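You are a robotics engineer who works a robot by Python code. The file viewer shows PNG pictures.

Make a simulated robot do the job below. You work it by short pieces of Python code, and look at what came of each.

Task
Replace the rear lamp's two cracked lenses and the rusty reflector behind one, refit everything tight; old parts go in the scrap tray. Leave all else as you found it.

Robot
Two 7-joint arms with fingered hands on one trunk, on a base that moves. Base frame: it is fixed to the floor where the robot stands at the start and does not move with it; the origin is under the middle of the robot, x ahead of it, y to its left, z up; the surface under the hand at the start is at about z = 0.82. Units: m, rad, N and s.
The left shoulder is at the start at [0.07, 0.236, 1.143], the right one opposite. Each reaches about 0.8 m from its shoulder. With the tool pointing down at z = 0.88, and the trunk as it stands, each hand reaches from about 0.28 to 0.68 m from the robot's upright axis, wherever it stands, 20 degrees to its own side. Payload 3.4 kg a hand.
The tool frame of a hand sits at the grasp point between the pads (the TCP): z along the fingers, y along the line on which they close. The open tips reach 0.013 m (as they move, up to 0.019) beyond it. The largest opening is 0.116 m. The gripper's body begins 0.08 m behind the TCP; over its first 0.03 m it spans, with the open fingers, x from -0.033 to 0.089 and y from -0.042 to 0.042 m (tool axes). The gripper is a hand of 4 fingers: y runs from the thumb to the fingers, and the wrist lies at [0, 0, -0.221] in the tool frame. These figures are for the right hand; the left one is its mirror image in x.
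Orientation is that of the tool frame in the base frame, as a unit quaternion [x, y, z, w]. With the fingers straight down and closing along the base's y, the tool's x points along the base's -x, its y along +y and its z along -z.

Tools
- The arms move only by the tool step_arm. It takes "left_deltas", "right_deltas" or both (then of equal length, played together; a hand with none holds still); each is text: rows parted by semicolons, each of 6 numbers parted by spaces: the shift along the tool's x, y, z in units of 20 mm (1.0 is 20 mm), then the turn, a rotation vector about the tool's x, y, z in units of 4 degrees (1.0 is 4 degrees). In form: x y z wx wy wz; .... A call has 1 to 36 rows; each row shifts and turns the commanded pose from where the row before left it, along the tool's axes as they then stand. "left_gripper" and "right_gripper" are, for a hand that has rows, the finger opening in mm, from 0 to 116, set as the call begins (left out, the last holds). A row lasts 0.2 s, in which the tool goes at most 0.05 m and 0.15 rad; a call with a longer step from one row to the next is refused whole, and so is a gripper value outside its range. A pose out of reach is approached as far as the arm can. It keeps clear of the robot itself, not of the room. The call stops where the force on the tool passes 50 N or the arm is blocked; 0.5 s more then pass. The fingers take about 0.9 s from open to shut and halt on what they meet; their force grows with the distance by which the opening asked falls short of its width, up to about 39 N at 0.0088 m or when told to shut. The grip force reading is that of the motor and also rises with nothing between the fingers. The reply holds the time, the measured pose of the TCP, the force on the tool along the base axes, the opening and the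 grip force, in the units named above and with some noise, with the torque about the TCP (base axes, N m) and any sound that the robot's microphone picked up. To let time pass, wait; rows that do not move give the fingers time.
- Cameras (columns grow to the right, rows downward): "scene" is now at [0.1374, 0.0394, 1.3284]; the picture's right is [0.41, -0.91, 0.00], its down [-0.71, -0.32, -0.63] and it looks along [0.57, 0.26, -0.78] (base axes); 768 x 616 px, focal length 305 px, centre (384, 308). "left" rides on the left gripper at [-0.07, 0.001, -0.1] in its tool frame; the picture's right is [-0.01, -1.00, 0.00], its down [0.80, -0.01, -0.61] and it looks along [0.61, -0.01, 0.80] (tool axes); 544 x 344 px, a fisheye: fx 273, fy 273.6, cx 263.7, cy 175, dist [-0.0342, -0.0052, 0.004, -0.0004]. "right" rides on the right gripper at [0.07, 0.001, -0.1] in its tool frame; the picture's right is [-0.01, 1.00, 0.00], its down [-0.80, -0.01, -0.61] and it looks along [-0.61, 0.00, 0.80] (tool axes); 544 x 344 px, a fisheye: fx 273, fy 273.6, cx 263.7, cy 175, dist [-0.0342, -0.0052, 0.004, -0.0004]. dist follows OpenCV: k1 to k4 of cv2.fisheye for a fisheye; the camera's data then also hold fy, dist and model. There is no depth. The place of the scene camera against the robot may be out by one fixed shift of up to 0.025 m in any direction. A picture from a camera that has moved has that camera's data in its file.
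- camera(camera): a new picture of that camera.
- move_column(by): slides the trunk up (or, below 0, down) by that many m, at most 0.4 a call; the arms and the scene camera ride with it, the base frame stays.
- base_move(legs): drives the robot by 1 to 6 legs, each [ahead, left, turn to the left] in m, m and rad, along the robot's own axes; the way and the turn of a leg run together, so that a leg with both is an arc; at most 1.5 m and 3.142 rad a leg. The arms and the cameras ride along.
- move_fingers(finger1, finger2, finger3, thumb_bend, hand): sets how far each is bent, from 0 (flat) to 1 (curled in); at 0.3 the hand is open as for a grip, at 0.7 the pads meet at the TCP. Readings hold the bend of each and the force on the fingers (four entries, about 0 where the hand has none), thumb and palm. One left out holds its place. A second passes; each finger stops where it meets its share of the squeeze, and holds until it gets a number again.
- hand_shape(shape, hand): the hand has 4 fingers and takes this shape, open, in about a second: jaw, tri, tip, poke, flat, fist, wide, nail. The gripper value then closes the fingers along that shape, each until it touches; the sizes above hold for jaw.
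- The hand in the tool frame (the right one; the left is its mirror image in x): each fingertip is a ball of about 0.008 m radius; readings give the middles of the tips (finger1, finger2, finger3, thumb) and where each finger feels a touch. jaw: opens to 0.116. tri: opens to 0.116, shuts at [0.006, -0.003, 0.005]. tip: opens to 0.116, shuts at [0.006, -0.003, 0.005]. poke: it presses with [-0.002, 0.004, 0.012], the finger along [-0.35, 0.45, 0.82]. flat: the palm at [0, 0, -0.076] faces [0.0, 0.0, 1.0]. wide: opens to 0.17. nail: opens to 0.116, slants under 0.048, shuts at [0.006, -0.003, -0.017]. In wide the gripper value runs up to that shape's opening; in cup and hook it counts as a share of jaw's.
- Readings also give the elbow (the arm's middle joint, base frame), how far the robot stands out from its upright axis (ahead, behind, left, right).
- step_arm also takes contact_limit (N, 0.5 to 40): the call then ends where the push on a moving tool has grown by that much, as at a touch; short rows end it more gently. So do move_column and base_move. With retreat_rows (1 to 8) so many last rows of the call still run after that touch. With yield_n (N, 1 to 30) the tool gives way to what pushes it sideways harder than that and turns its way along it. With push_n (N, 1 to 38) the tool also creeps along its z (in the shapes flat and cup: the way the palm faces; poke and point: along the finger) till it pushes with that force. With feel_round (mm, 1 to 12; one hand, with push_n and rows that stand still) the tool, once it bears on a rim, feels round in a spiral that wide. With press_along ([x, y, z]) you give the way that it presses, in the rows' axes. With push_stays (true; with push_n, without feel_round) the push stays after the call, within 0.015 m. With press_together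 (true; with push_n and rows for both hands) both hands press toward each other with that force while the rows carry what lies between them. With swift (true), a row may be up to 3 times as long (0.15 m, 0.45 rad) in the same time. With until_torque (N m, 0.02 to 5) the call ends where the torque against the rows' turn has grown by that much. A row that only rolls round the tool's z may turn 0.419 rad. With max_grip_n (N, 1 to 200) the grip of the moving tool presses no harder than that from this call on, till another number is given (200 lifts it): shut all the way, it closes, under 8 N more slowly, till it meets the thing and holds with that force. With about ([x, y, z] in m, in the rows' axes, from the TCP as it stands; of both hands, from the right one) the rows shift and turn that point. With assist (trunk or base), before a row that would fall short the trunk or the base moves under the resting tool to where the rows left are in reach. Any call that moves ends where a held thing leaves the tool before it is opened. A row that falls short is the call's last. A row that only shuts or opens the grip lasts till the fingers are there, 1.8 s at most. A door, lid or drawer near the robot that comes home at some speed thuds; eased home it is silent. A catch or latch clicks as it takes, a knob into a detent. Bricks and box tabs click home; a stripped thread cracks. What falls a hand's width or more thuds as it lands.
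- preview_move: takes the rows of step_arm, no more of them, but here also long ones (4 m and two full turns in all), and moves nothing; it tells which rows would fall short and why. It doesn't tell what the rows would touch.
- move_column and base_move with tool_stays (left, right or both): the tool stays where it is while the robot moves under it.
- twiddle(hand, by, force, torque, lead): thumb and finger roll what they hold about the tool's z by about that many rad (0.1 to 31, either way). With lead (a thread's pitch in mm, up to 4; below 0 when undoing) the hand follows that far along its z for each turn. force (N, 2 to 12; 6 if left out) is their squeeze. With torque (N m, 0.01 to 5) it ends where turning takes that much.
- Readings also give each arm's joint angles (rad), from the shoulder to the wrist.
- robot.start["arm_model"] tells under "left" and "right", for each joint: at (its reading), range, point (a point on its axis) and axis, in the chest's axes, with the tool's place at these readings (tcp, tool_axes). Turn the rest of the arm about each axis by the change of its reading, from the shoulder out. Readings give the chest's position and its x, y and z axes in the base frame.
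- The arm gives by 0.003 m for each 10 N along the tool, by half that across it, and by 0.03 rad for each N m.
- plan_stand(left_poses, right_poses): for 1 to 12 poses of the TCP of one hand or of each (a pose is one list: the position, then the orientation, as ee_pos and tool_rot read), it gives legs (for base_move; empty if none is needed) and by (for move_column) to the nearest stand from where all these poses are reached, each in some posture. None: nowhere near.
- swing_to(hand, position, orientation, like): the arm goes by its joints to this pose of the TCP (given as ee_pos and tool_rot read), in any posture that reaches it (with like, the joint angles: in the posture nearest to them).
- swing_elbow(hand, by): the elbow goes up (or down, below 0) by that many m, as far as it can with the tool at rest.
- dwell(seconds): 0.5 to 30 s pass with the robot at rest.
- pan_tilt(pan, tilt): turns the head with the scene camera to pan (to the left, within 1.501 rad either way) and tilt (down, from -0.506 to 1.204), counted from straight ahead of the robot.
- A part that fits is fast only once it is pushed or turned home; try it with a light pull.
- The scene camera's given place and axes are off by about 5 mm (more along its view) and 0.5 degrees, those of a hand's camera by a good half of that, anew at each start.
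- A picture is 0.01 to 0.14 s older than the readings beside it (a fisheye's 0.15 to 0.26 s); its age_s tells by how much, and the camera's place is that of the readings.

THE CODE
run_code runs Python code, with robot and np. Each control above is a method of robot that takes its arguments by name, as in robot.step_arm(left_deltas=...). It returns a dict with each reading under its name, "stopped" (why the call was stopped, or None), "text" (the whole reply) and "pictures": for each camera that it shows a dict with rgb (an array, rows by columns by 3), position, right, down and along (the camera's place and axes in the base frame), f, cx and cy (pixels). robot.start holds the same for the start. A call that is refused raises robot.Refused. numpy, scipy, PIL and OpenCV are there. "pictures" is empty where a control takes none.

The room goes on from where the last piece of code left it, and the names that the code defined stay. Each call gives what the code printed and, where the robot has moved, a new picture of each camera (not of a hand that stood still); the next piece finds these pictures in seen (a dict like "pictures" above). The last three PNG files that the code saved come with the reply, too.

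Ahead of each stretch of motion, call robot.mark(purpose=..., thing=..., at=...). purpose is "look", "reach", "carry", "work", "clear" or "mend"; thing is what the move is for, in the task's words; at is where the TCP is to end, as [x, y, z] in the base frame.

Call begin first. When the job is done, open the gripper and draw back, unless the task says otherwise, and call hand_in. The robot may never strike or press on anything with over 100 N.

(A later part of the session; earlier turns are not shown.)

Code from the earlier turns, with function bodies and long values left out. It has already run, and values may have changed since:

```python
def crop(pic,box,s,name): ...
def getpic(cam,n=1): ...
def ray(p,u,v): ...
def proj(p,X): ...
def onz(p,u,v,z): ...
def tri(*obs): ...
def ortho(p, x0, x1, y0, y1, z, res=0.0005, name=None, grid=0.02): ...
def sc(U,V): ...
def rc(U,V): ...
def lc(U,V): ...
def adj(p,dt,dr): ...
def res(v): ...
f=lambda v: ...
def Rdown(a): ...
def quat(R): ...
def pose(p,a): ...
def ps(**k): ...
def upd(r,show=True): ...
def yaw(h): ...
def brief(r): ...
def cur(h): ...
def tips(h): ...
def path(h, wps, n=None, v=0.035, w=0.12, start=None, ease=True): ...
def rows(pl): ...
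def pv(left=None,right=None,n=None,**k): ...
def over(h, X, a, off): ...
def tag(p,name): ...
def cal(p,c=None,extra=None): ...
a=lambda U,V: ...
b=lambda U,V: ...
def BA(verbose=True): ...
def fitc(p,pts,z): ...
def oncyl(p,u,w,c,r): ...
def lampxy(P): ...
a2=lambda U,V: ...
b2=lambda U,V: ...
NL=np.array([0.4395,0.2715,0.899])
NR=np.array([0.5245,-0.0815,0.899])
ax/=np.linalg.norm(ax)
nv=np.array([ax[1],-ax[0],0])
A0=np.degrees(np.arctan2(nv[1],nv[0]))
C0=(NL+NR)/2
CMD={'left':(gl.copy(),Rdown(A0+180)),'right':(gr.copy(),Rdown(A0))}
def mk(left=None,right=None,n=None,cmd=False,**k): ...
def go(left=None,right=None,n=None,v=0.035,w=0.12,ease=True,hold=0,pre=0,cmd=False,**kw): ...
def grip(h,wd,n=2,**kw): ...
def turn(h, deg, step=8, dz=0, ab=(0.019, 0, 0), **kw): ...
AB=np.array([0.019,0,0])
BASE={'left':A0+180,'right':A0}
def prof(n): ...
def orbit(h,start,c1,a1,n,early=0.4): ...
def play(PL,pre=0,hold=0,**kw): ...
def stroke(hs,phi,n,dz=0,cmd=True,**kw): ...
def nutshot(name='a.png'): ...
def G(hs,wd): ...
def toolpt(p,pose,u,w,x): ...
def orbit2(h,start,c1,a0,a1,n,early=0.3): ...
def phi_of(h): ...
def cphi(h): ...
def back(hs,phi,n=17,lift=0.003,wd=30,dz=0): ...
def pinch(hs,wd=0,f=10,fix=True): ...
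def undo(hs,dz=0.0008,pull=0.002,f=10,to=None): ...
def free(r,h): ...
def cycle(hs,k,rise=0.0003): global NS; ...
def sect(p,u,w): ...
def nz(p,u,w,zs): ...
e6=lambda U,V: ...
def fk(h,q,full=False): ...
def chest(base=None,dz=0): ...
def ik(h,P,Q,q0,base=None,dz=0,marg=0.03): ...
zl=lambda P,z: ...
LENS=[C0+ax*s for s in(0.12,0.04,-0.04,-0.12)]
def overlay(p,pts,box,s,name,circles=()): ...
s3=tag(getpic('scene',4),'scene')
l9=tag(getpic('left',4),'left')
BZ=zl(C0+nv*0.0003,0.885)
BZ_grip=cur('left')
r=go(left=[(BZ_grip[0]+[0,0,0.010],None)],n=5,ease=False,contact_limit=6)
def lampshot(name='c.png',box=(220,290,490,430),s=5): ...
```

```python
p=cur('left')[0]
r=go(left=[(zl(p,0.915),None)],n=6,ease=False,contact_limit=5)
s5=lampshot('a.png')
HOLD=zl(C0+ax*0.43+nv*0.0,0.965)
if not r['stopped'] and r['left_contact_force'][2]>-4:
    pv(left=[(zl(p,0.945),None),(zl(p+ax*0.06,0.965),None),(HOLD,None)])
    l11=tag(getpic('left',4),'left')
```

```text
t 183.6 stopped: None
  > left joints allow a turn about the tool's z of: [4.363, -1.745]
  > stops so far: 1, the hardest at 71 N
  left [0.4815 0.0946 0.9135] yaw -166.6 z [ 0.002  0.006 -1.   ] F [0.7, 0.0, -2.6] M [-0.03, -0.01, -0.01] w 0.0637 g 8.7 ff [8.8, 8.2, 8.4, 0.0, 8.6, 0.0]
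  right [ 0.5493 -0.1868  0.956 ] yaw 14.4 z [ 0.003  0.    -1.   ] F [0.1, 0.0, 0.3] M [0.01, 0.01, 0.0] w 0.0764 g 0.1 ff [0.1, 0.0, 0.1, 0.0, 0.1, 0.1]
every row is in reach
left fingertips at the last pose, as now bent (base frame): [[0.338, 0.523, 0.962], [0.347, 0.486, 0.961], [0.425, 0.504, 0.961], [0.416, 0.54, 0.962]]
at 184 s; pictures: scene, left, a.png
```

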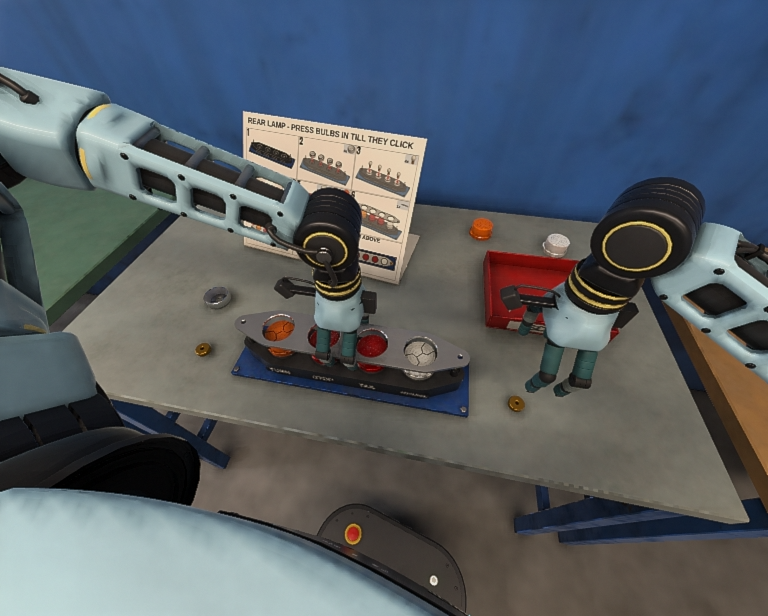

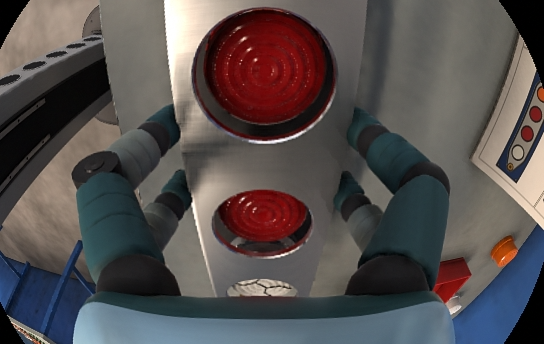

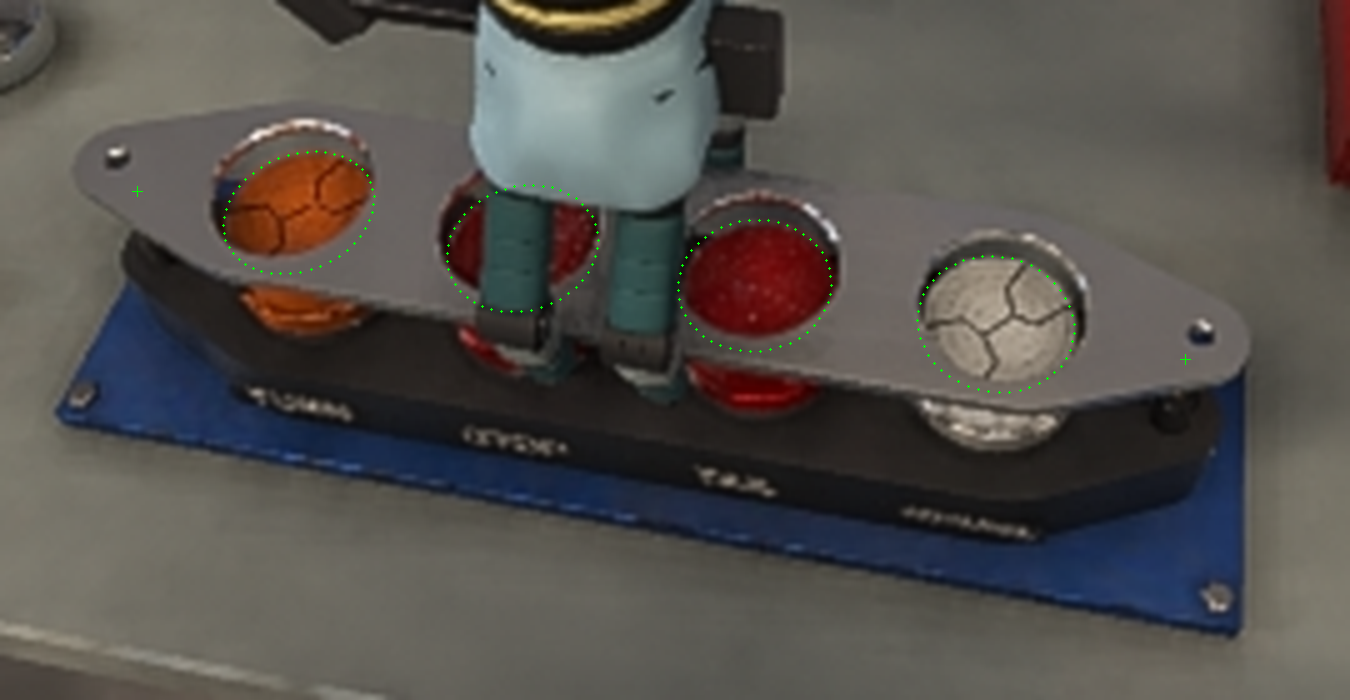

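```python
def duo(L,R_,dl=0,dr=0,vl=0.03,vr=0.03,cmd=False,**kw):
    # both hands, each at its own pace, with start delays in rows
    PL={'left':path('left',L,v=vl,start=CMD['left'] if cmd in(True,'left') else None),'right':path('right',R_,v=vr,start=CMD['right'] if cmd in(True,'right') else None)}
    PL['left']=[PL['left'][0]]*dl+PL['left'];PL['right']=[PL['right'][0]]*dr+PL['right']
    n=max(len(x) for x in PL.values())
    PL={h:x+[x[-1]]*(n-len(x)) for h,x in PL.items()}
    r=upd(robot.step_arm(**{h+'_deltas':rows(x) for h,x in PL.items()},**kw))
    for h,x in PL.items():CMD[h]=cur(h) if r['stopped'] else x[-1]
    return r
p=cur('left')[0]
robot.mark(purpose='carry',thing='bezel of the rear lamp',at=HOLD.tolist())
r=duo([(zl(p,0.945),None),(zl(p+ax*0.06,0.965),None),(HOLD,None)],[(zl(LENS[3],0.94),BASE['right'])],dr=10,vl=0.03,vr=0.025)
print(r['left_fingertips'],r.get('left_touch'))
s6=lampshot('a.png');r8=tag(getpic('right',4),'right')
overlay(r8,[],(130,0,400,220),4.5,'b.png',[(zl(L,0.9052),0.0253) for L in LENS[2:]])
```

```text
t 188.5 stopped: None
  > left joints allow a turn about the tool's z of: [2.793, -2.967]
  > right joints allow a turn about the tool's z of: [1.745, -4.189]
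  > stops so far: 1, the hardest at 71 N
  left [0.382  0.5129 0.967 ] yaw -166.5 z [ 0.001  0.007 -1.   ] F [0.3, 0.5, -1.8] M [0.04, 0.02, 0.01] w 0.0632 g 9.3 ff [8.4, 8.1, 8.3, 0.0, 8.2, 0.0]
  right [ 0.5109 -0.0225  0.9402] yaw 13.3 z [-0.001 -0.002 -1.   ] F [-0.4, 0.8, 0.6] M [0.04, -0.01, 0.01] w 0.0764 g 0.0 ff [0.0, 0.1, 0.0, 0.0, 0.0, 0.0]
[[-0.0188, 0.0389, 0.0047], [0.0191, 0.0391, 0.0044], [0.0184, -0.0399, 0.0048], [-0.0186, -0.0404, 0.0038]] [[-0.019, 0.0359, -0.0021], [0.0187, 0.0352, -0.001], [0.0187, -0.0367, -0.0009], [-0.0172, -0.0365, -0.0021]]
at 188 s; pictures: scene, right, left, a.png, b.png
```

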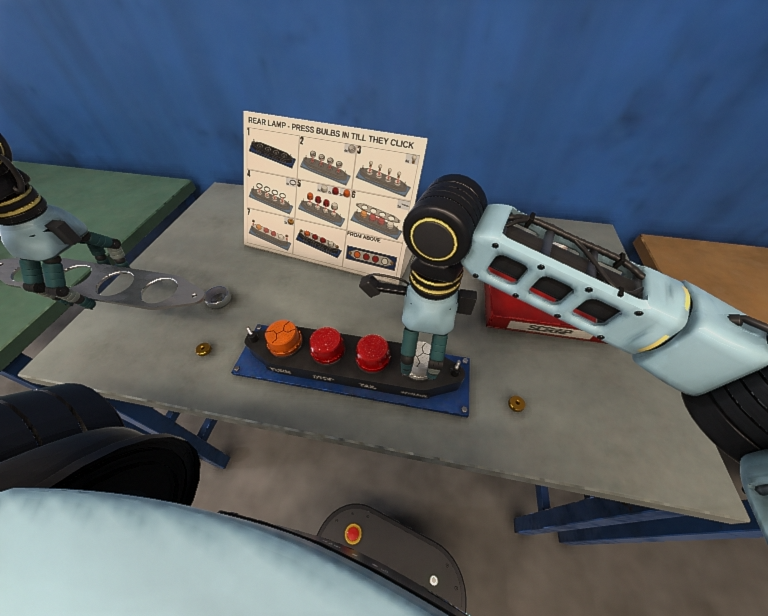

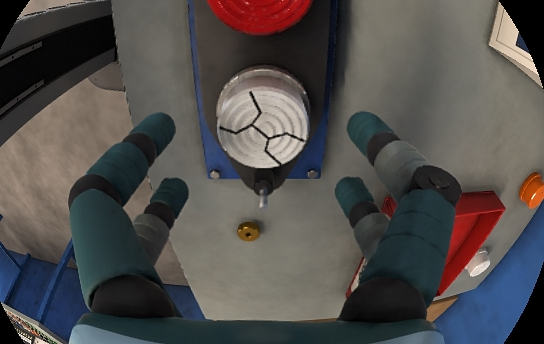

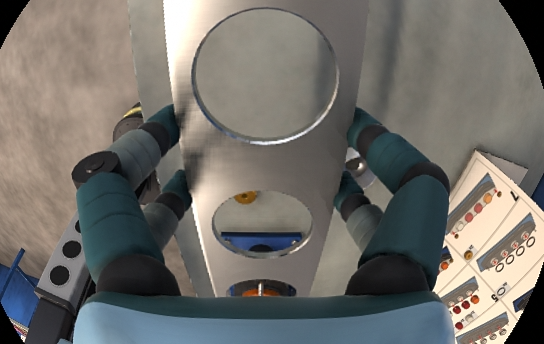

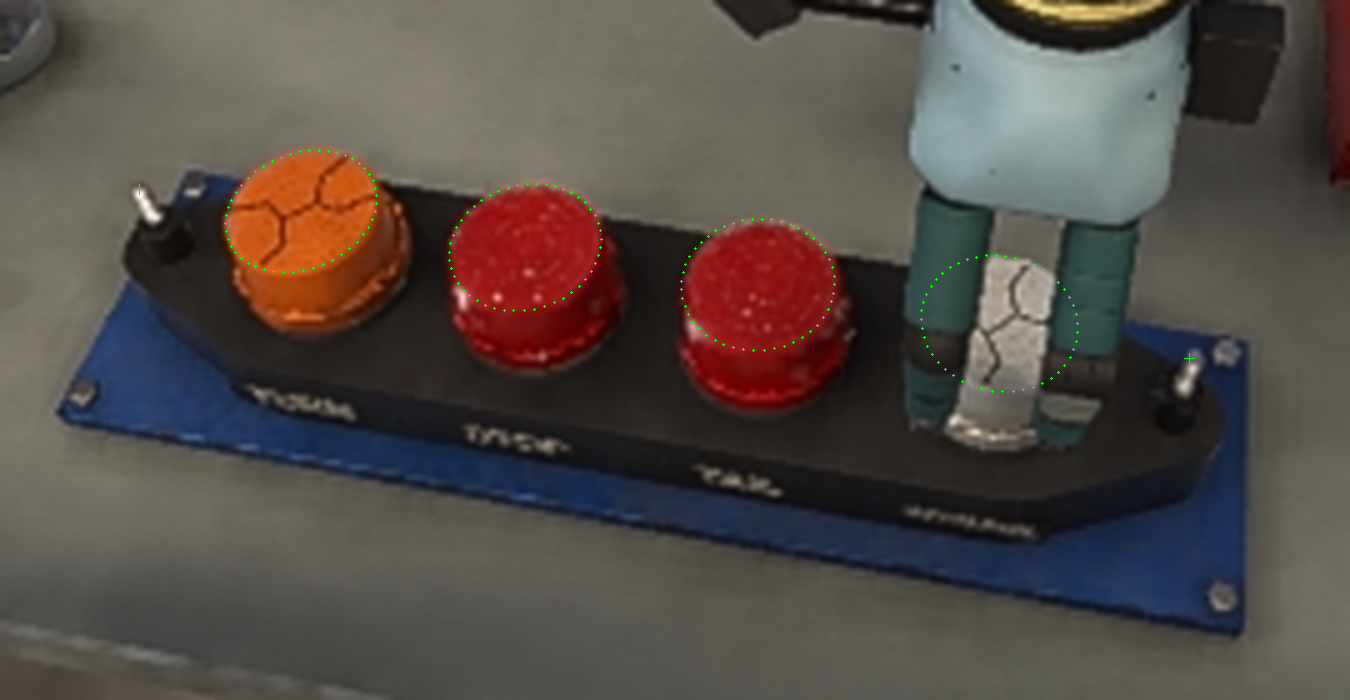

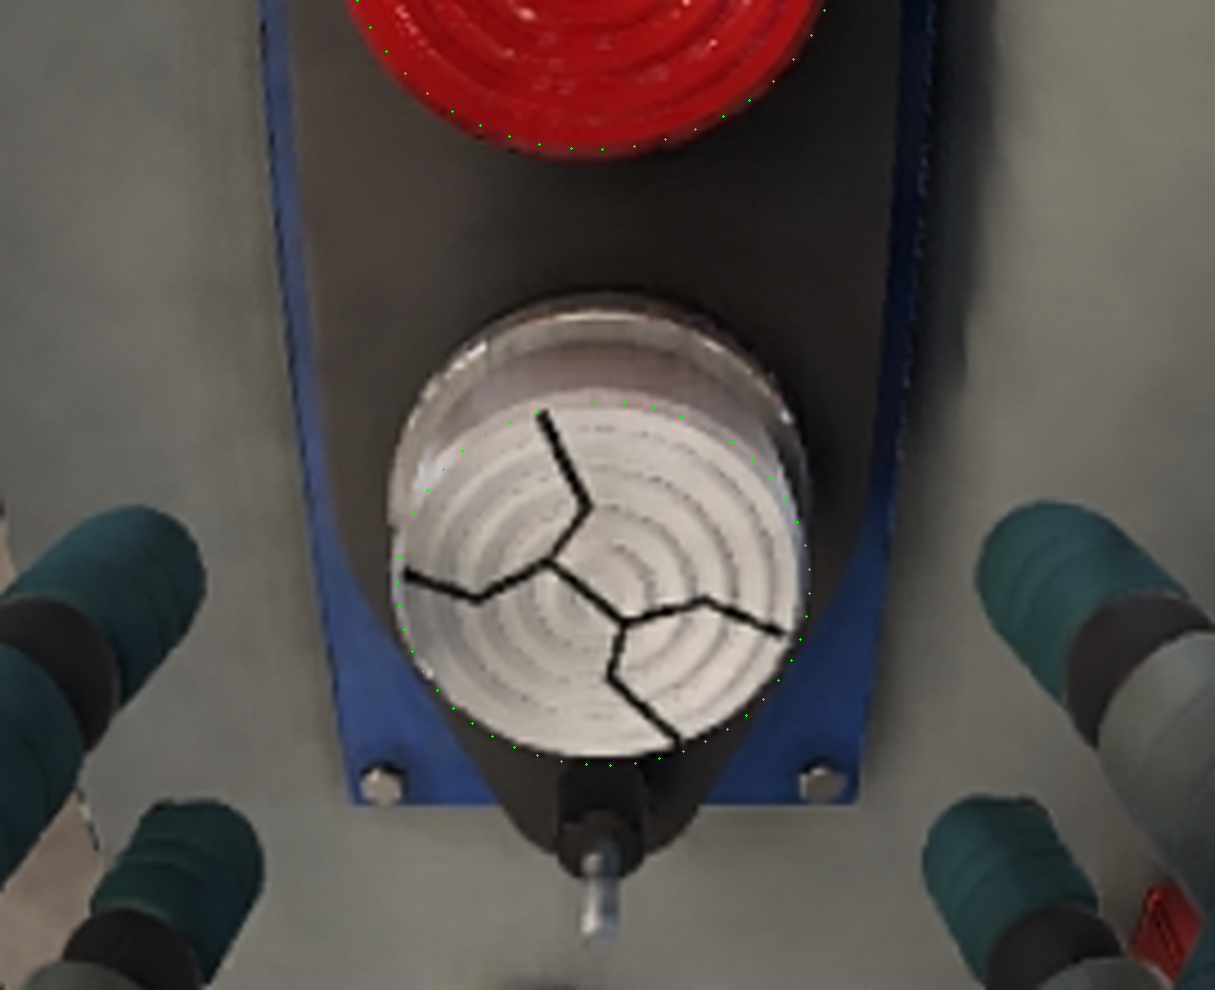

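```python
gp=zl(LENS[3]+ax*0.0004,0.898)
robot.mark(purpose='reach',thing='cracked white lens',at=gp.tolist())
r=go(right=[(gp,BASE['right'])],v=0.014,right_gripper=58)
r=grip('right',0,n=1,max_grip_n=8)
LG=cur('right');r_lg=tag(getpic('right',4),'right')
robot.mark(purpose='carry',thing='cracked white lens',at=[0.76,-0.19,0.87])
r=go(right=[(zl(gp,0.912),None)],n=5,ease=False,contact_limit=5)
print(r['right_fingertips'],r.get('right_touch'),r['left_width'])
```

```text
t 190.0 stopped: None
  > right joints allow a turn about the tool's z of: [1.745, -4.189]
  > stops so far: 1, the hardest at 71 N
  left [0.382  0.5128 0.967 ] yaw -166.6 z [ 0.001  0.007 -1.   ] F [-0.5, 0.3, -2.3] M [0.04, -0.04, -0.04] w 0.0632 g 8.5 ff [8.5, 8.1, 8.3, 0.1, 8.2, 0.0]
  right [ 0.5103 -0.0212  0.8986] yaw 13.8 z [-0.004 -0.005 -1.   ] F [-1.0, 0.2, 0.2] M [-0.01, 0.0, 0.01] w 0.0572 g 0.1 ff [0.1, 0.0, 0.0, 0.0, 0.0, 0.1]
t 191.9 stopped: None
  > right joints allow a turn about the tool's z of: [1.745, -4.189]
  > stops so far: 1, the hardest at 71 N
  left [0.3821 0.5128 0.967 ] yaw -166.6 z [ 0.001  0.007 -1.   ] F [0.0, -0.4, -1.5] M [-0.01, 0.02, 0.01] w 0.0632 g 8.6 ff [8.5, 7.9, 8.4, 0.0, 8.1, 0.0]
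  right [ 0.5105 -0.0214  0.8985] yaw 13.8 z [-0.004 -0.005 -1.   ] F [0.2, 0.2, 0.1] M [0.0, 0.02, -0.01] w 0.0346 g 6.8 ff [4.7, 5.1, 4.4, 0.0, 4.9, 0.0]
  tips [[0.0195, 0.0258, 0.0042], [-0.0184, 0.0259, 0.0051], [-0.0188, -0.0261, 0.0041], [0.0196, -0.0243, 0.0038]] touch [[0.0155, 0.0204, 0.0037], [-0.0143, 0.0209, 0.0056], [-0.0149, -0.0203, 0.0043], [0.0161, -0.0192, 0.0058]]
t 193.5 stopped: None
  > right joints allow a turn about the tool's z of: [1.745, -4.189]
  > stops so far: 1, the hardest at 71 N
  left [0.382  0.5127 0.967 ] yaw -166.6 z [-0.001  0.006 -1.   ] F [0.1, 0.1, -1.8] M [0.02, 0.01, -0.01] w 0.0632 g 9.2 ff [8.4, 7.9, 8.2, 0.1, 8.3, 0.0]
  right [ 0.5086 -0.0225  0.9113] yaw 13.8 z [-0.004 -0.005 -1.   ] F [0.4, 0.3, 0.0] M [-0.02, 0.02, -0.03] w 0.035 g 8.1 ff [6.7, 7.3, 6.4, 0.0, 7.8, 0.0]
[[0.0192, 0.0254, 0.0041], [-0.0184, 0.0259, 0.0051], [-0.0188, -0.0261, 0.0041], [0.0196, -0.0243, 0.0038]] [[0.0147, 0.0212, 0.0038], [-0.0138, 0.0203, 0.0052], [-0.0152, -0.0199, 0.0041], [0.0166, -0.0195, 0.0054]] 0.0632
at 194 s; pictures: scene, right
```

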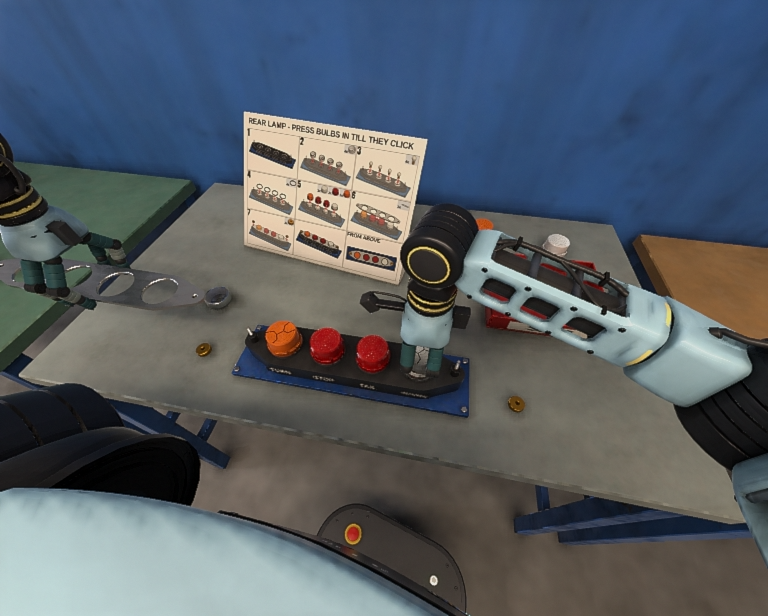

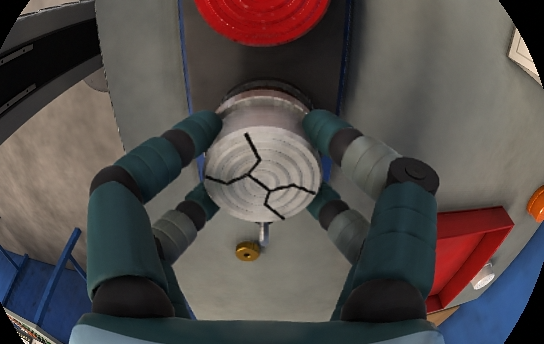

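```python
TA=np.array([0.677,-0.114,0]);TU=np.array([0.24,-0.971,0]);TV=np.array([0.971,0.24,0])
sp1=TA+0.172*TU+0.06*TV
p=cur('right')[0]
W=[(zl(p,0.95),None),(zl(p*0.6+sp1*0.4,0.96),BASE['right']+15),(zl(sp1,0.915),BASE['right']+30),(zl(sp1,0.865),None)]
x=pv(right=W)
if 'every row' in x['text']:
    r=go(right=W,v=0.03)
    r=go(right=[(zl(sp1,0.842),None)],n=8,ease=False,contact_limit=2.5)
s7=tag(getpic('scene',6),'scene');crop(s7,(380,320,480,410),10,'a.png')
```

```text
right hand would fall short: row 14, 16 (row 14: the arm is stretched; short by 0.008 m and 0.017 rad; no clear posture reaches the last pose from here; it does with the base 0.1 m ahead and 0.0 to the left; it does with the tool turned by [0.0, -0.262, 0.0] rad about the base axes; with assist the robot looks for a place from which the rows are in reach)
right fingertips at the last pose, as now bent (base frame): [[0.781, -0.235, 0.861], [0.808, -0.261, 0.86], [0.771, -0.296, 0.861], [0.746, -0.268, 0.861]]
at 194 s; pictures: scene, a.png
```

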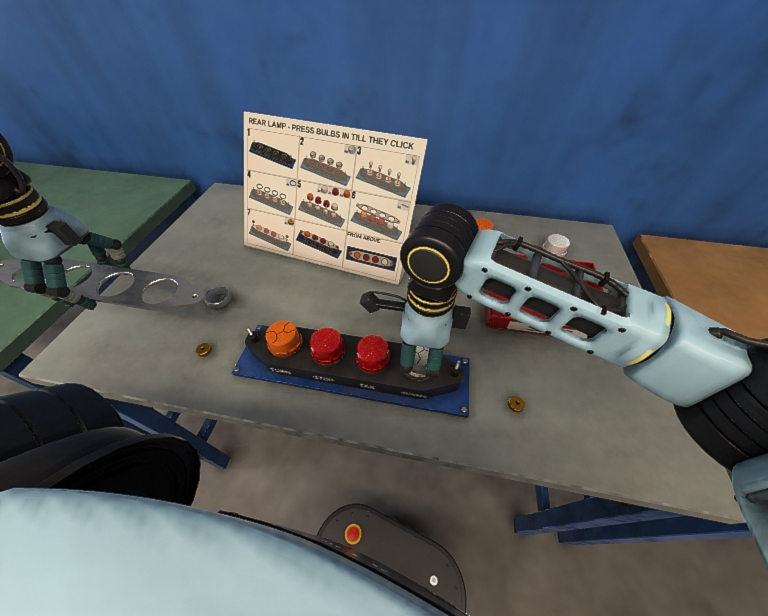

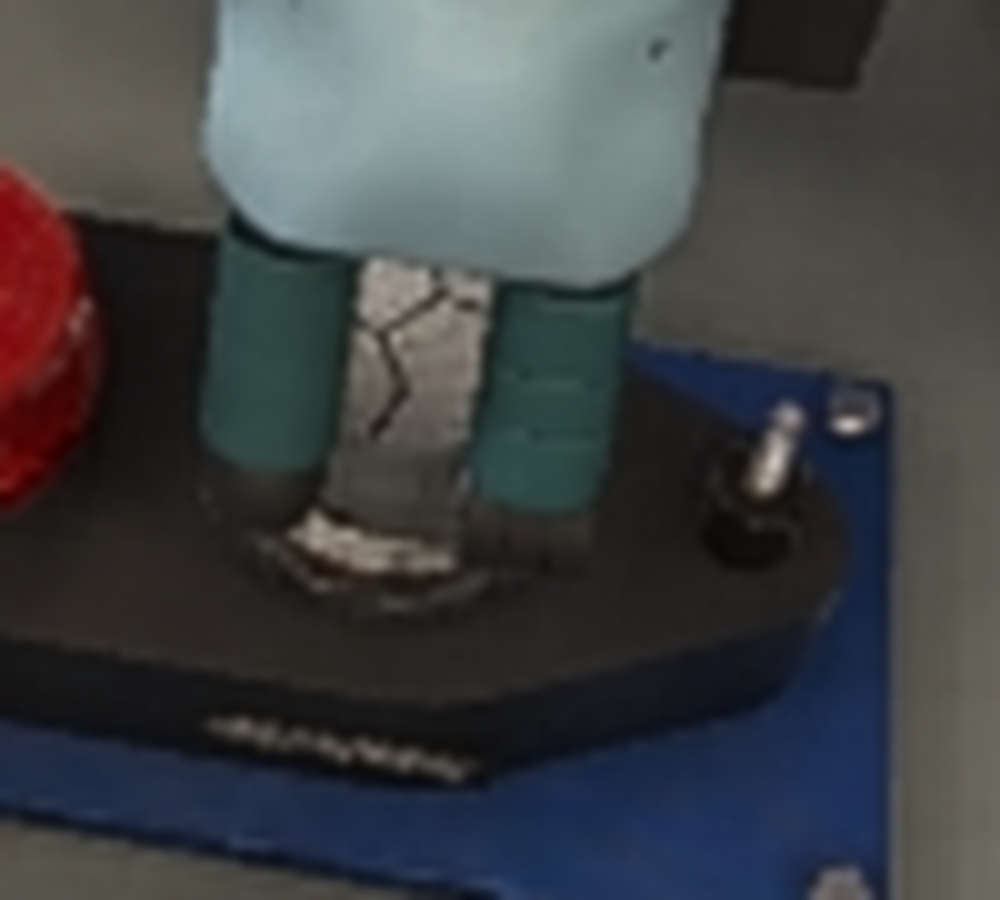

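```python
sp1=TA+0.16*TU+0.043*TV
W=[(zl(p,0.95),None),(zl(p*0.6+sp1*0.4,0.96),BASE['right']+35),(zl(sp1,0.912),BASE['right']+80),(zl(sp1,0.865),None)]
x=pv(right=W+[(zl(sp1,0.845),None)])
if 'every row' in x['text']:
    robot.mark(purpose='carry',thing='cracked white lens',at=zl(sp1,0.85).tolist())
    r=go(right=W,v=0.03)
    r=go(right=[(zl(sp1,0.842),None)],n=8,ease=False,contact_limit=2.5)
s7=tag(getpic('scene',6),'scene');crop(s7,(380,320,480,410),10,'a.png')
```

```text
every row is in reach
right fingertips at the last pose, as now bent (base frame): [[0.736, -0.234, 0.841], [0.774, -0.231, 0.841], [0.777, -0.282, 0.841], [0.739, -0.283, 0.841]]
t 197.8 stopped: None
  > right joints allow a turn about the tool's z of: [4.189, -1.745]
  > stops so far: 1, the hardest at 71 N
  left [0.3821 0.5124 0.9672] yaw -166.6 z [ 0.001  0.007 -1.   ] F [0.5, -1.1, -2.4] M [-0.02, 0.0, -0.02] w 0.0631 g 8.8 ff [8.4, 8.0, 8.3, 0.0, 8.1, 0.1]
  right [ 0.7566 -0.2583  0.8676] yaw 93.4 z [ 0.002  0.004 -1.   ] F [0.4, 0.7, 0.4] M [0.02, 0.0, -0.02] w 0.0349 g 7.7 ff [7.1, 7.8, 6.8, 0.0, 8.2, 0.0]
t 199.8 stopped: stopped in row 8 (right hand): the force on the tool changed by as much as was asked; the commanded pose now lies on the row's line, as far along as the tool got
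  > right joints allow a turn about the tool's z of: [4.189, -1.745]
  > stops so far: 1, the hardest at 71 N
  > stopped in row 8 (right hand): the force on the tool changed by as much as was asked; the commanded pose now lies on the row's line, as far along as the tool got
  left [0.3822 0.5125 0.9671] yaw -166.6 z [-0.001  0.006 -1.   ] F [-0.2, -0.1, -2.5] M [-0.01, 0.01, -0.02] w 0.0631 g 8.8 ff [8.4, 8.0, 8.3, 0.0, 8.2, 0.1]
  right [ 0.758  -0.258   0.8469] yaw 93.3 z [ 0.002  0.002 -1.   ] F [0.5, -0.2, -1.3] M [-0.02, 0.01, 0.02] w 0.0349 g 7.7 ff [7.3, 8.5, 7.3, 0.0, 8.5, 0.1]
at 200 s; pictures: scene, right, a.png
```

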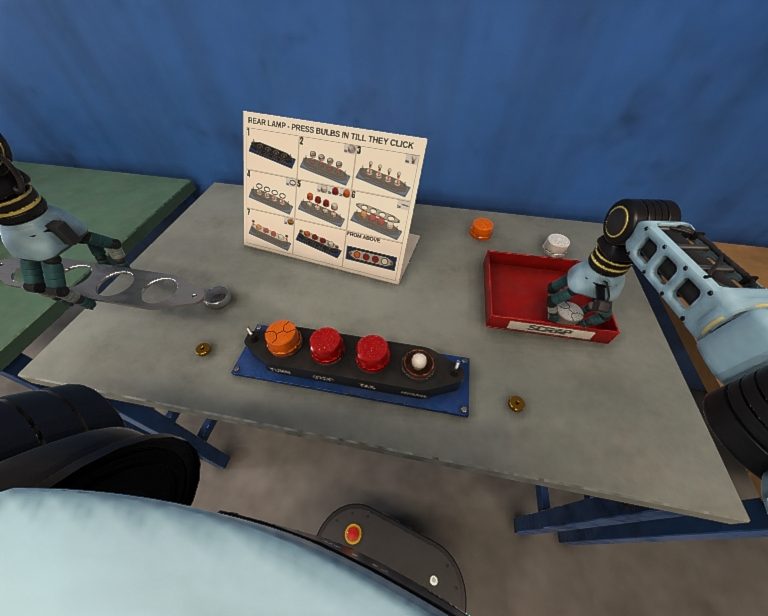

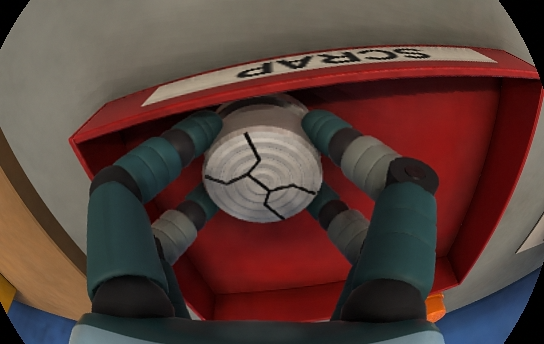

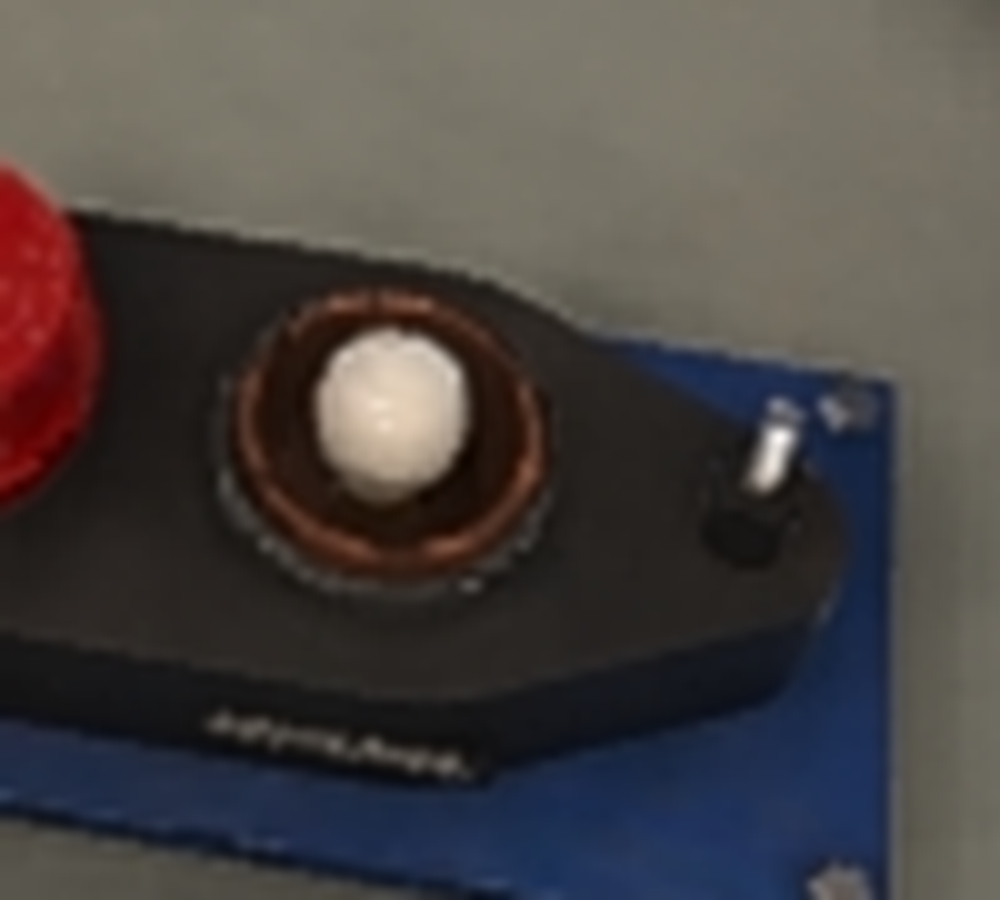

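```python
p=cur('right')[0]
robot.mark(purpose='clear',thing='cracked white lens',at=zl(p,0.92).tolist())
r=go(right=[(zl(p,0.915),None)],pre=2,v=0.025,right_gripper=52)
hv=over('right',zl(LENS[3],0.935),A0,AB)
robot.mark(purpose='reach',thing='bulb in front of the rusty reflector',at=over('right',zl(LENS[3],0.89),A0,AB).tolist())
r=go(right=[(zl(p*0.5+hv*0.5,0.95),A0+40),(hv,A0)],right_gripper=42)
r9=tag(getpic('right',6),'right');crop(r9,(190,20,340,170),8,'a.png')
```

```text
t 202.6 stopped: None
  > right joints allow a turn about the tool's z of: [4.189, -1.745]
  > stops so far: 1, the hardest at 71 N
  left [0.3822 0.5125 0.9672] yaw -166.6 z [ 0.001  0.007 -1.   ] F [0.6, -0.4, -3.3] M [-0.05, 0.02, -0.05] w 0.0631 g 9.1 ff [8.6, 7.9, 8.4, 0.1, 8.1, 0.0]
  right [ 0.7579 -0.2589  0.9143] yaw 93.4 z [ 0.002  0.004 -1.   ] F [-0.1, 1.1, -0.1] M [0.0, -0.03, -0.02] w 0.052 g 0.0 ff [0.0, 0.0, 0.0, 0.1, 0.1, 0.0]
t 206.0 stopped: None
  > right joints allow a turn about the tool's z of: [1.745, -4.189]
  > stops so far: 1, the hardest at 71 N
  left [0.382  0.5127 0.9671] yaw -166.6 z [ 0.001  0.007 -1.   ] F [1.2, -1.0, -1.5] M [0.0, 0.04, 0.0] w 0.0631 g 9.1 ff [8.5, 8.1, 8.3, 0.0, 8.0, 0.0]
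  right [ 0.5139 -0.0397  0.935 ] yaw 13.5 z [ 0.005 -0.004 -1.   ] F [0.4, 0.2, -0.9] M [-0.01, 0.02, 0.03] w 0.0408 g 0.0 ff [0.0, 0.1, 0.0, 0.1, 0.0, 0.0]
at 206 s; pictures: scene, right, a.png
```

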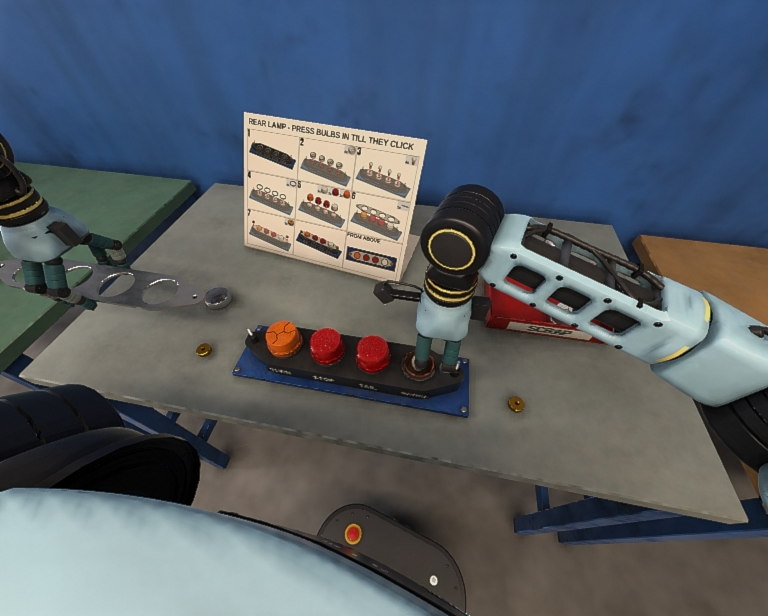

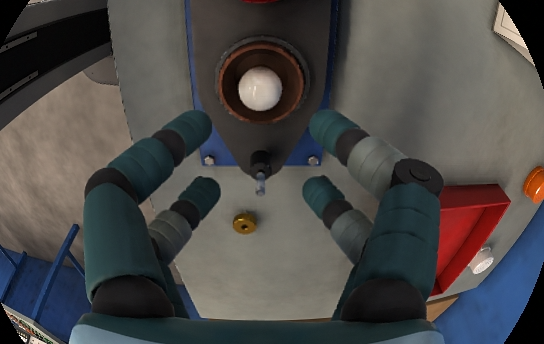

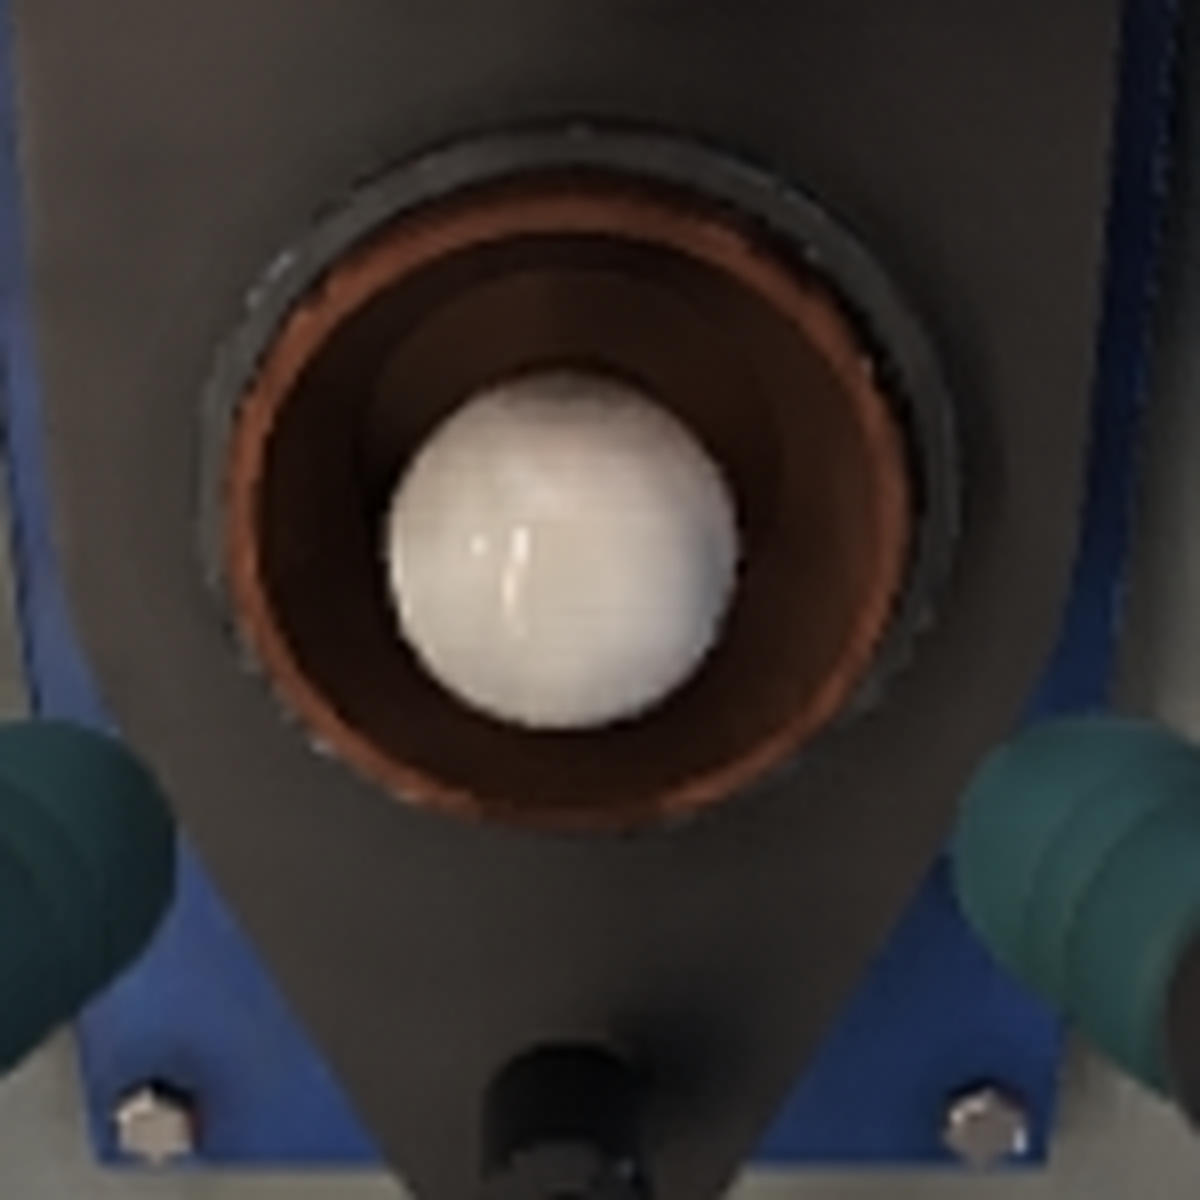

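```python
a9=lambda U,V:(r9,190+U/8,20+V/8); s7_=lambda U,V:(s7,380+U/10,320+V/10)
def onaxis(o,c):
    q=cal(o[0]);d=ray(q,o[1],o[2]);t=((np.array(c[:2])-q['position'][:2])@d[:2])/(d[:2]@d[:2]);return q['position']+t*d,t
B,t=onaxis(a9(563,550),LENS[3]);print('bulb r',B,t,'dia',t*350/8/273)
print('bulb s',onaxis(s7_(392,402),LENS[3]),tri((cal(r9),)+a9(563,550)[1:],(cal(s7),)+s7_(392,402)[1:]))
rim=[a9(570,190),a9(226,515),a9(913,515),a9(570,833),a9(320,280),a9(820,280),a9(330,755),a9(810,755)]
rin=[a9(570,232),a9(262,515),a9(878,515),a9(570,800)]
gas=[a9(580,122),a9(198,480),a9(962,480),a9(290,245),a9(860,235),a9(240,660),a9(915,660)]
gin=[a9(580,166),a9(915,470),a9(800,240),a9(350,240)]
flo=[a9(570,268),a9(365,450),a9(780,450),a9(420,330),a9(725,335)]
rims=[s7_(385,288),s7_(236,425),s7_(545,440),s7_(390,565),s7_(280,525),s7_(500,540)]
gass=[s7_(212,440),s7_(395,608),s7_(565,460),s7_(260,555),s7_(510,575)]
print(LENS[3])
for z in(0.858,0.866,0.87,0.874,0.878,0.882):print(z,'rim',fitc(r9,rim,z)[:2],fitc(s7,rims,z)[:2],'rin',fitc(r9,rin,z)[1],'gas',fitc(r9,gas,z)[:2],fitc(s7,gass,z)[:2],'gin',fitc(r9,gin,z)[1],'floor',fitc(r9,flo,z)[:2])
```

```text
bulb r [ 0.5084 -0.022   0.8801] 0.16158983207329222 dia 0.025895806422001958
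bulb s (array([ 0.5103, -0.0225,  0.8865]), np.float64(0.5201033469653009)) (array([ 0.5091, -0.0213,  0.886 ]), [array([1.4, 2.6]), array([-0.9,  0.4])])
[ 0.5101 -0.0217  0.899 ]
0.858 rim (array([ 0.5099, -0.0275]), np.float64(0.0587)) (array([ 0.5219, -0.0205]), np.float64(0.0553)) rin 0.0515 gas (array([ 0.5101, -0.0249]), np.float64(0.0645)) (array([ 0.5177, -0.0216]), np.float64(0.0619)) gin 0.0569 floor (array([ 0.5089, -0.0222]), np.float64(0.0342))
0.866 rim (array([ 0.5094, -0.0249]), np.float64(0.056)) (array([ 0.5175, -0.0214]), np.float64(0.0544)) rin 0.0491 gas (array([ 0.5096, -0.0223]), np.float64(0.0615)) (array([ 0.5133, -0.0225]), np.float64(0.0609)) gin 0.0543 floor (array([ 0.5084, -0.0198]), np.float64(0.0327))
0.87 rim (array([ 0.5091, -0.0235]), np.float64(0.0547)) (array([ 0.5153, -0.0219]), np.float64(0.0539)) rin 0.0479 gas (array([ 0.5093, -0.021 ]), np.float64(0.06)) (array([ 0.5111, -0.0229]), np.float64(0.0604)) gin 0.053 floor (array([ 0.5082, -0.0186]), np.float64(0.0319))
0.874 rim (array([ 0.5089, -0.0222]), np.float64(0.0533)) (array([ 0.5131, -0.0223]), np.float64(0.0534)) rin 0.0468 gas (array([ 0.5091, -0.0198]), np.float64(0.0585)) (array([ 0.509 , -0.0234]), np.float64(0.0598)) gin 0.0517 floor (array([ 0.508 , -0.0174]), np.float64(0.0311))
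0.878 rim (array([ 0.5086, -0.0208]), np.float64(0.052)) (array([ 0.5109, -0.0227]), np.float64(0.053)) rin 0.0456 gas (array([ 0.5088, -0.0185]), np.float64(0.0571)) (array([ 0.5068, -0.0238]), np.float64(0.0593)) gin 0.0504 floor (array([ 0.5077, -0.0161]), np.float64(0.0303))
0.882 rim (array([ 0.5083, -0.0195]), np.float64(0.0507)) (array([ 0.5087, -0.0232]), np.float64(0.0525)) rin 0.0444 gas (array([ 0.5085, -0.0172]), np.float64(0.0556)) (array([ 0.5046, -0.0242]), np.float64(0.0588)) gin 0.0491 floor (array([ 0.5075, -0.0149]), np.float64(0.0295))
at 206 s; pictures: none, as the robot has not moved
```

```python
CELL=np.array([0.5097,-0.0215,0])
gb=over('right',zl(CELL,0.8925),A0,AB)
r=go(right=[(gb+[0,0,0.012],A0),(gb,None)],v=0.012,right_gripper=35,contact_limit=3)
print(cur('right')[0]+cur('right')[1]@AB)
r=grip('right',0,n=1,max_grip_n=10)
r10=tag(getpic('right',4),'right');crop(r10,(190,60,340,210),7,'a.png')
```

```text
t 208.5 stopped: None
  > right joints allow a turn about the tool's z of: [1.745, -4.189]
  > stops so far: 1, the hardest at 71 N
  left [0.3819 0.5127 0.9671] yaw -166.6 z [ 0.001  0.007 -1.   ] F [0.7, -0.3, -2.4] M [-0.02, 0.01, -0.01] w 0.0631 g 9.2 ff [8.4, 8.1, 8.3, 0.0, 8.1, 0.0]
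  right [ 0.514  -0.0416  0.8931] yaw 13.6 z [-0.002  0.007 -1.   ] F [0.7, -0.4, 2.4] M [0.01, -0.06, 0.01] w 0.0339 g 0.2 ff [2.0, 0.0, 0.0, 0.1, 0.3, 0.0]
[ 0.5095 -0.0231  0.8932]
t 209.3 stopped: None
  > right joints allow a turn about the tool's z of: [1.745, -4.189]
  > stops so far: 1, the hardest at 71 N
  left [0.3818 0.5127 0.9671] yaw -166.6 z [ 0.001  0.007 -1.   ] F [-0.4, -0.5, -2.5] M [-0.02, 0.01, 0.0] w 0.0631 g 9.1 ff [8.4, 8.1, 8.4, 0.0, 8.1, 0.0]
  right [ 0.5143 -0.0418  0.8935] yaw 13.6 z [-0.002  0.007 -1.   ] F [-0.2, 0.7, 2.4] M [0.06, -0.02, 0.01] w 0.0237 g 0.1 ff [2.4, 0.0, 0.0, 0.1, 1.6, 0.1]
  tips [[0.0191, 0.0244, 0.005], [-0.0189, 0.0136, 0.0051], [-0.0196, -0.0156, 0.0047], [0.0185, -0.0227, 0.0053]] touch [[0.0189, 0.025, 0.0124], None, None, [0.0186, -0.0245, 0.0125]]
at 209 s; pictures: scene, right, a.png
```

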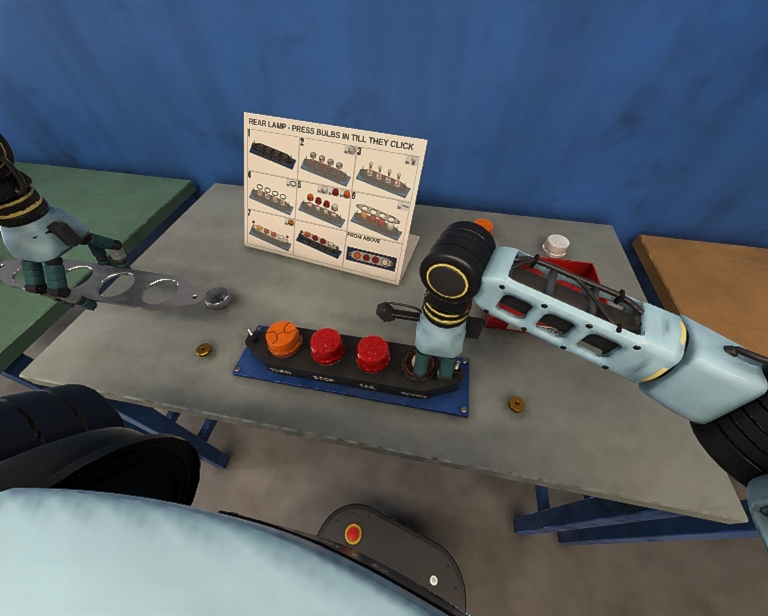

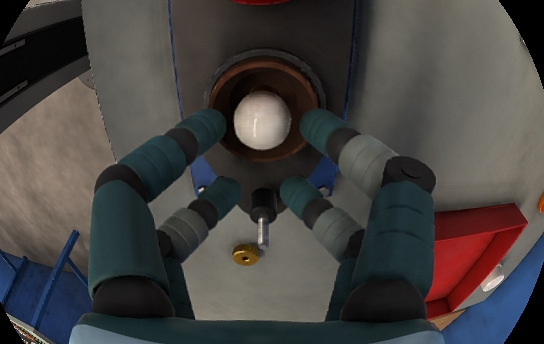

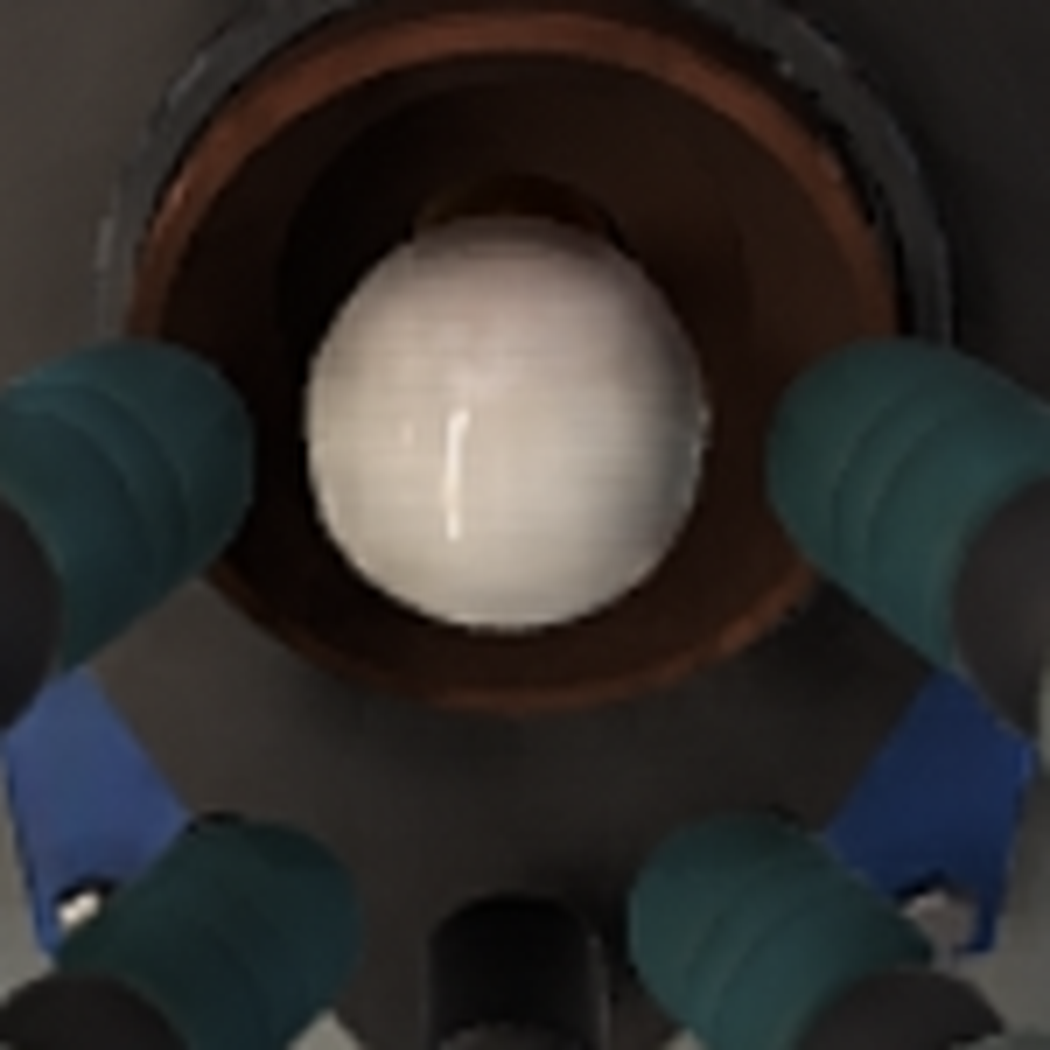

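```python
p,R=cur('right')
r=go(right=[(p+[0,0,0.0013]+ax*0.0012,None)],n=1,hold=9,right_gripper=0,max_grip_n=10)
print(r['right_fingertips'],r.get('right_touch'),cur('right')[0]+cur('right')[1]@AB)
r10=tag(getpic('right',4),'right');crop(r10,(190,60,340,210),7,'a.png')
```

```text
t 211.5 stopped: None
  > right joints allow a turn about the tool's z of: [1.745, -4.189]
  > stops so far: 1, the hardest at 71 N
  left [0.382  0.5128 0.9671] yaw -166.6 z [ 0.001  0.007 -1.   ] F [-0.5, 0.7, -2.0] M [0.0, -0.03, 0.0] w 0.063 g 8.7 ff [8.4, 8.0, 8.3, 0.0, 8.2, 0.1]
  right [ 0.5136 -0.0393  0.895 ] yaw 13.6 z [-0.002  0.007 -1.   ] F [0.1, 1.1, 0.4] M [0.03, 0.02, 0.0] w 0.0139 g 9.9 ff [7.2, 0.1, 0.0, 0.0, 7.1, 0.0]
[[0.0188, 0.018, 0.0028], [-0.0186, 0.0047, 0.0047], [-0.0195, -0.0076, 0.0047], [0.019, -0.0177, 0.0023]] [[0.0194, 0.0123, 0.0046], None, None, [0.0182, -0.0112, 0.0036]] [ 0.5091 -0.0208  0.8951]
at 212 s; pictures: scene, right, a.png
```

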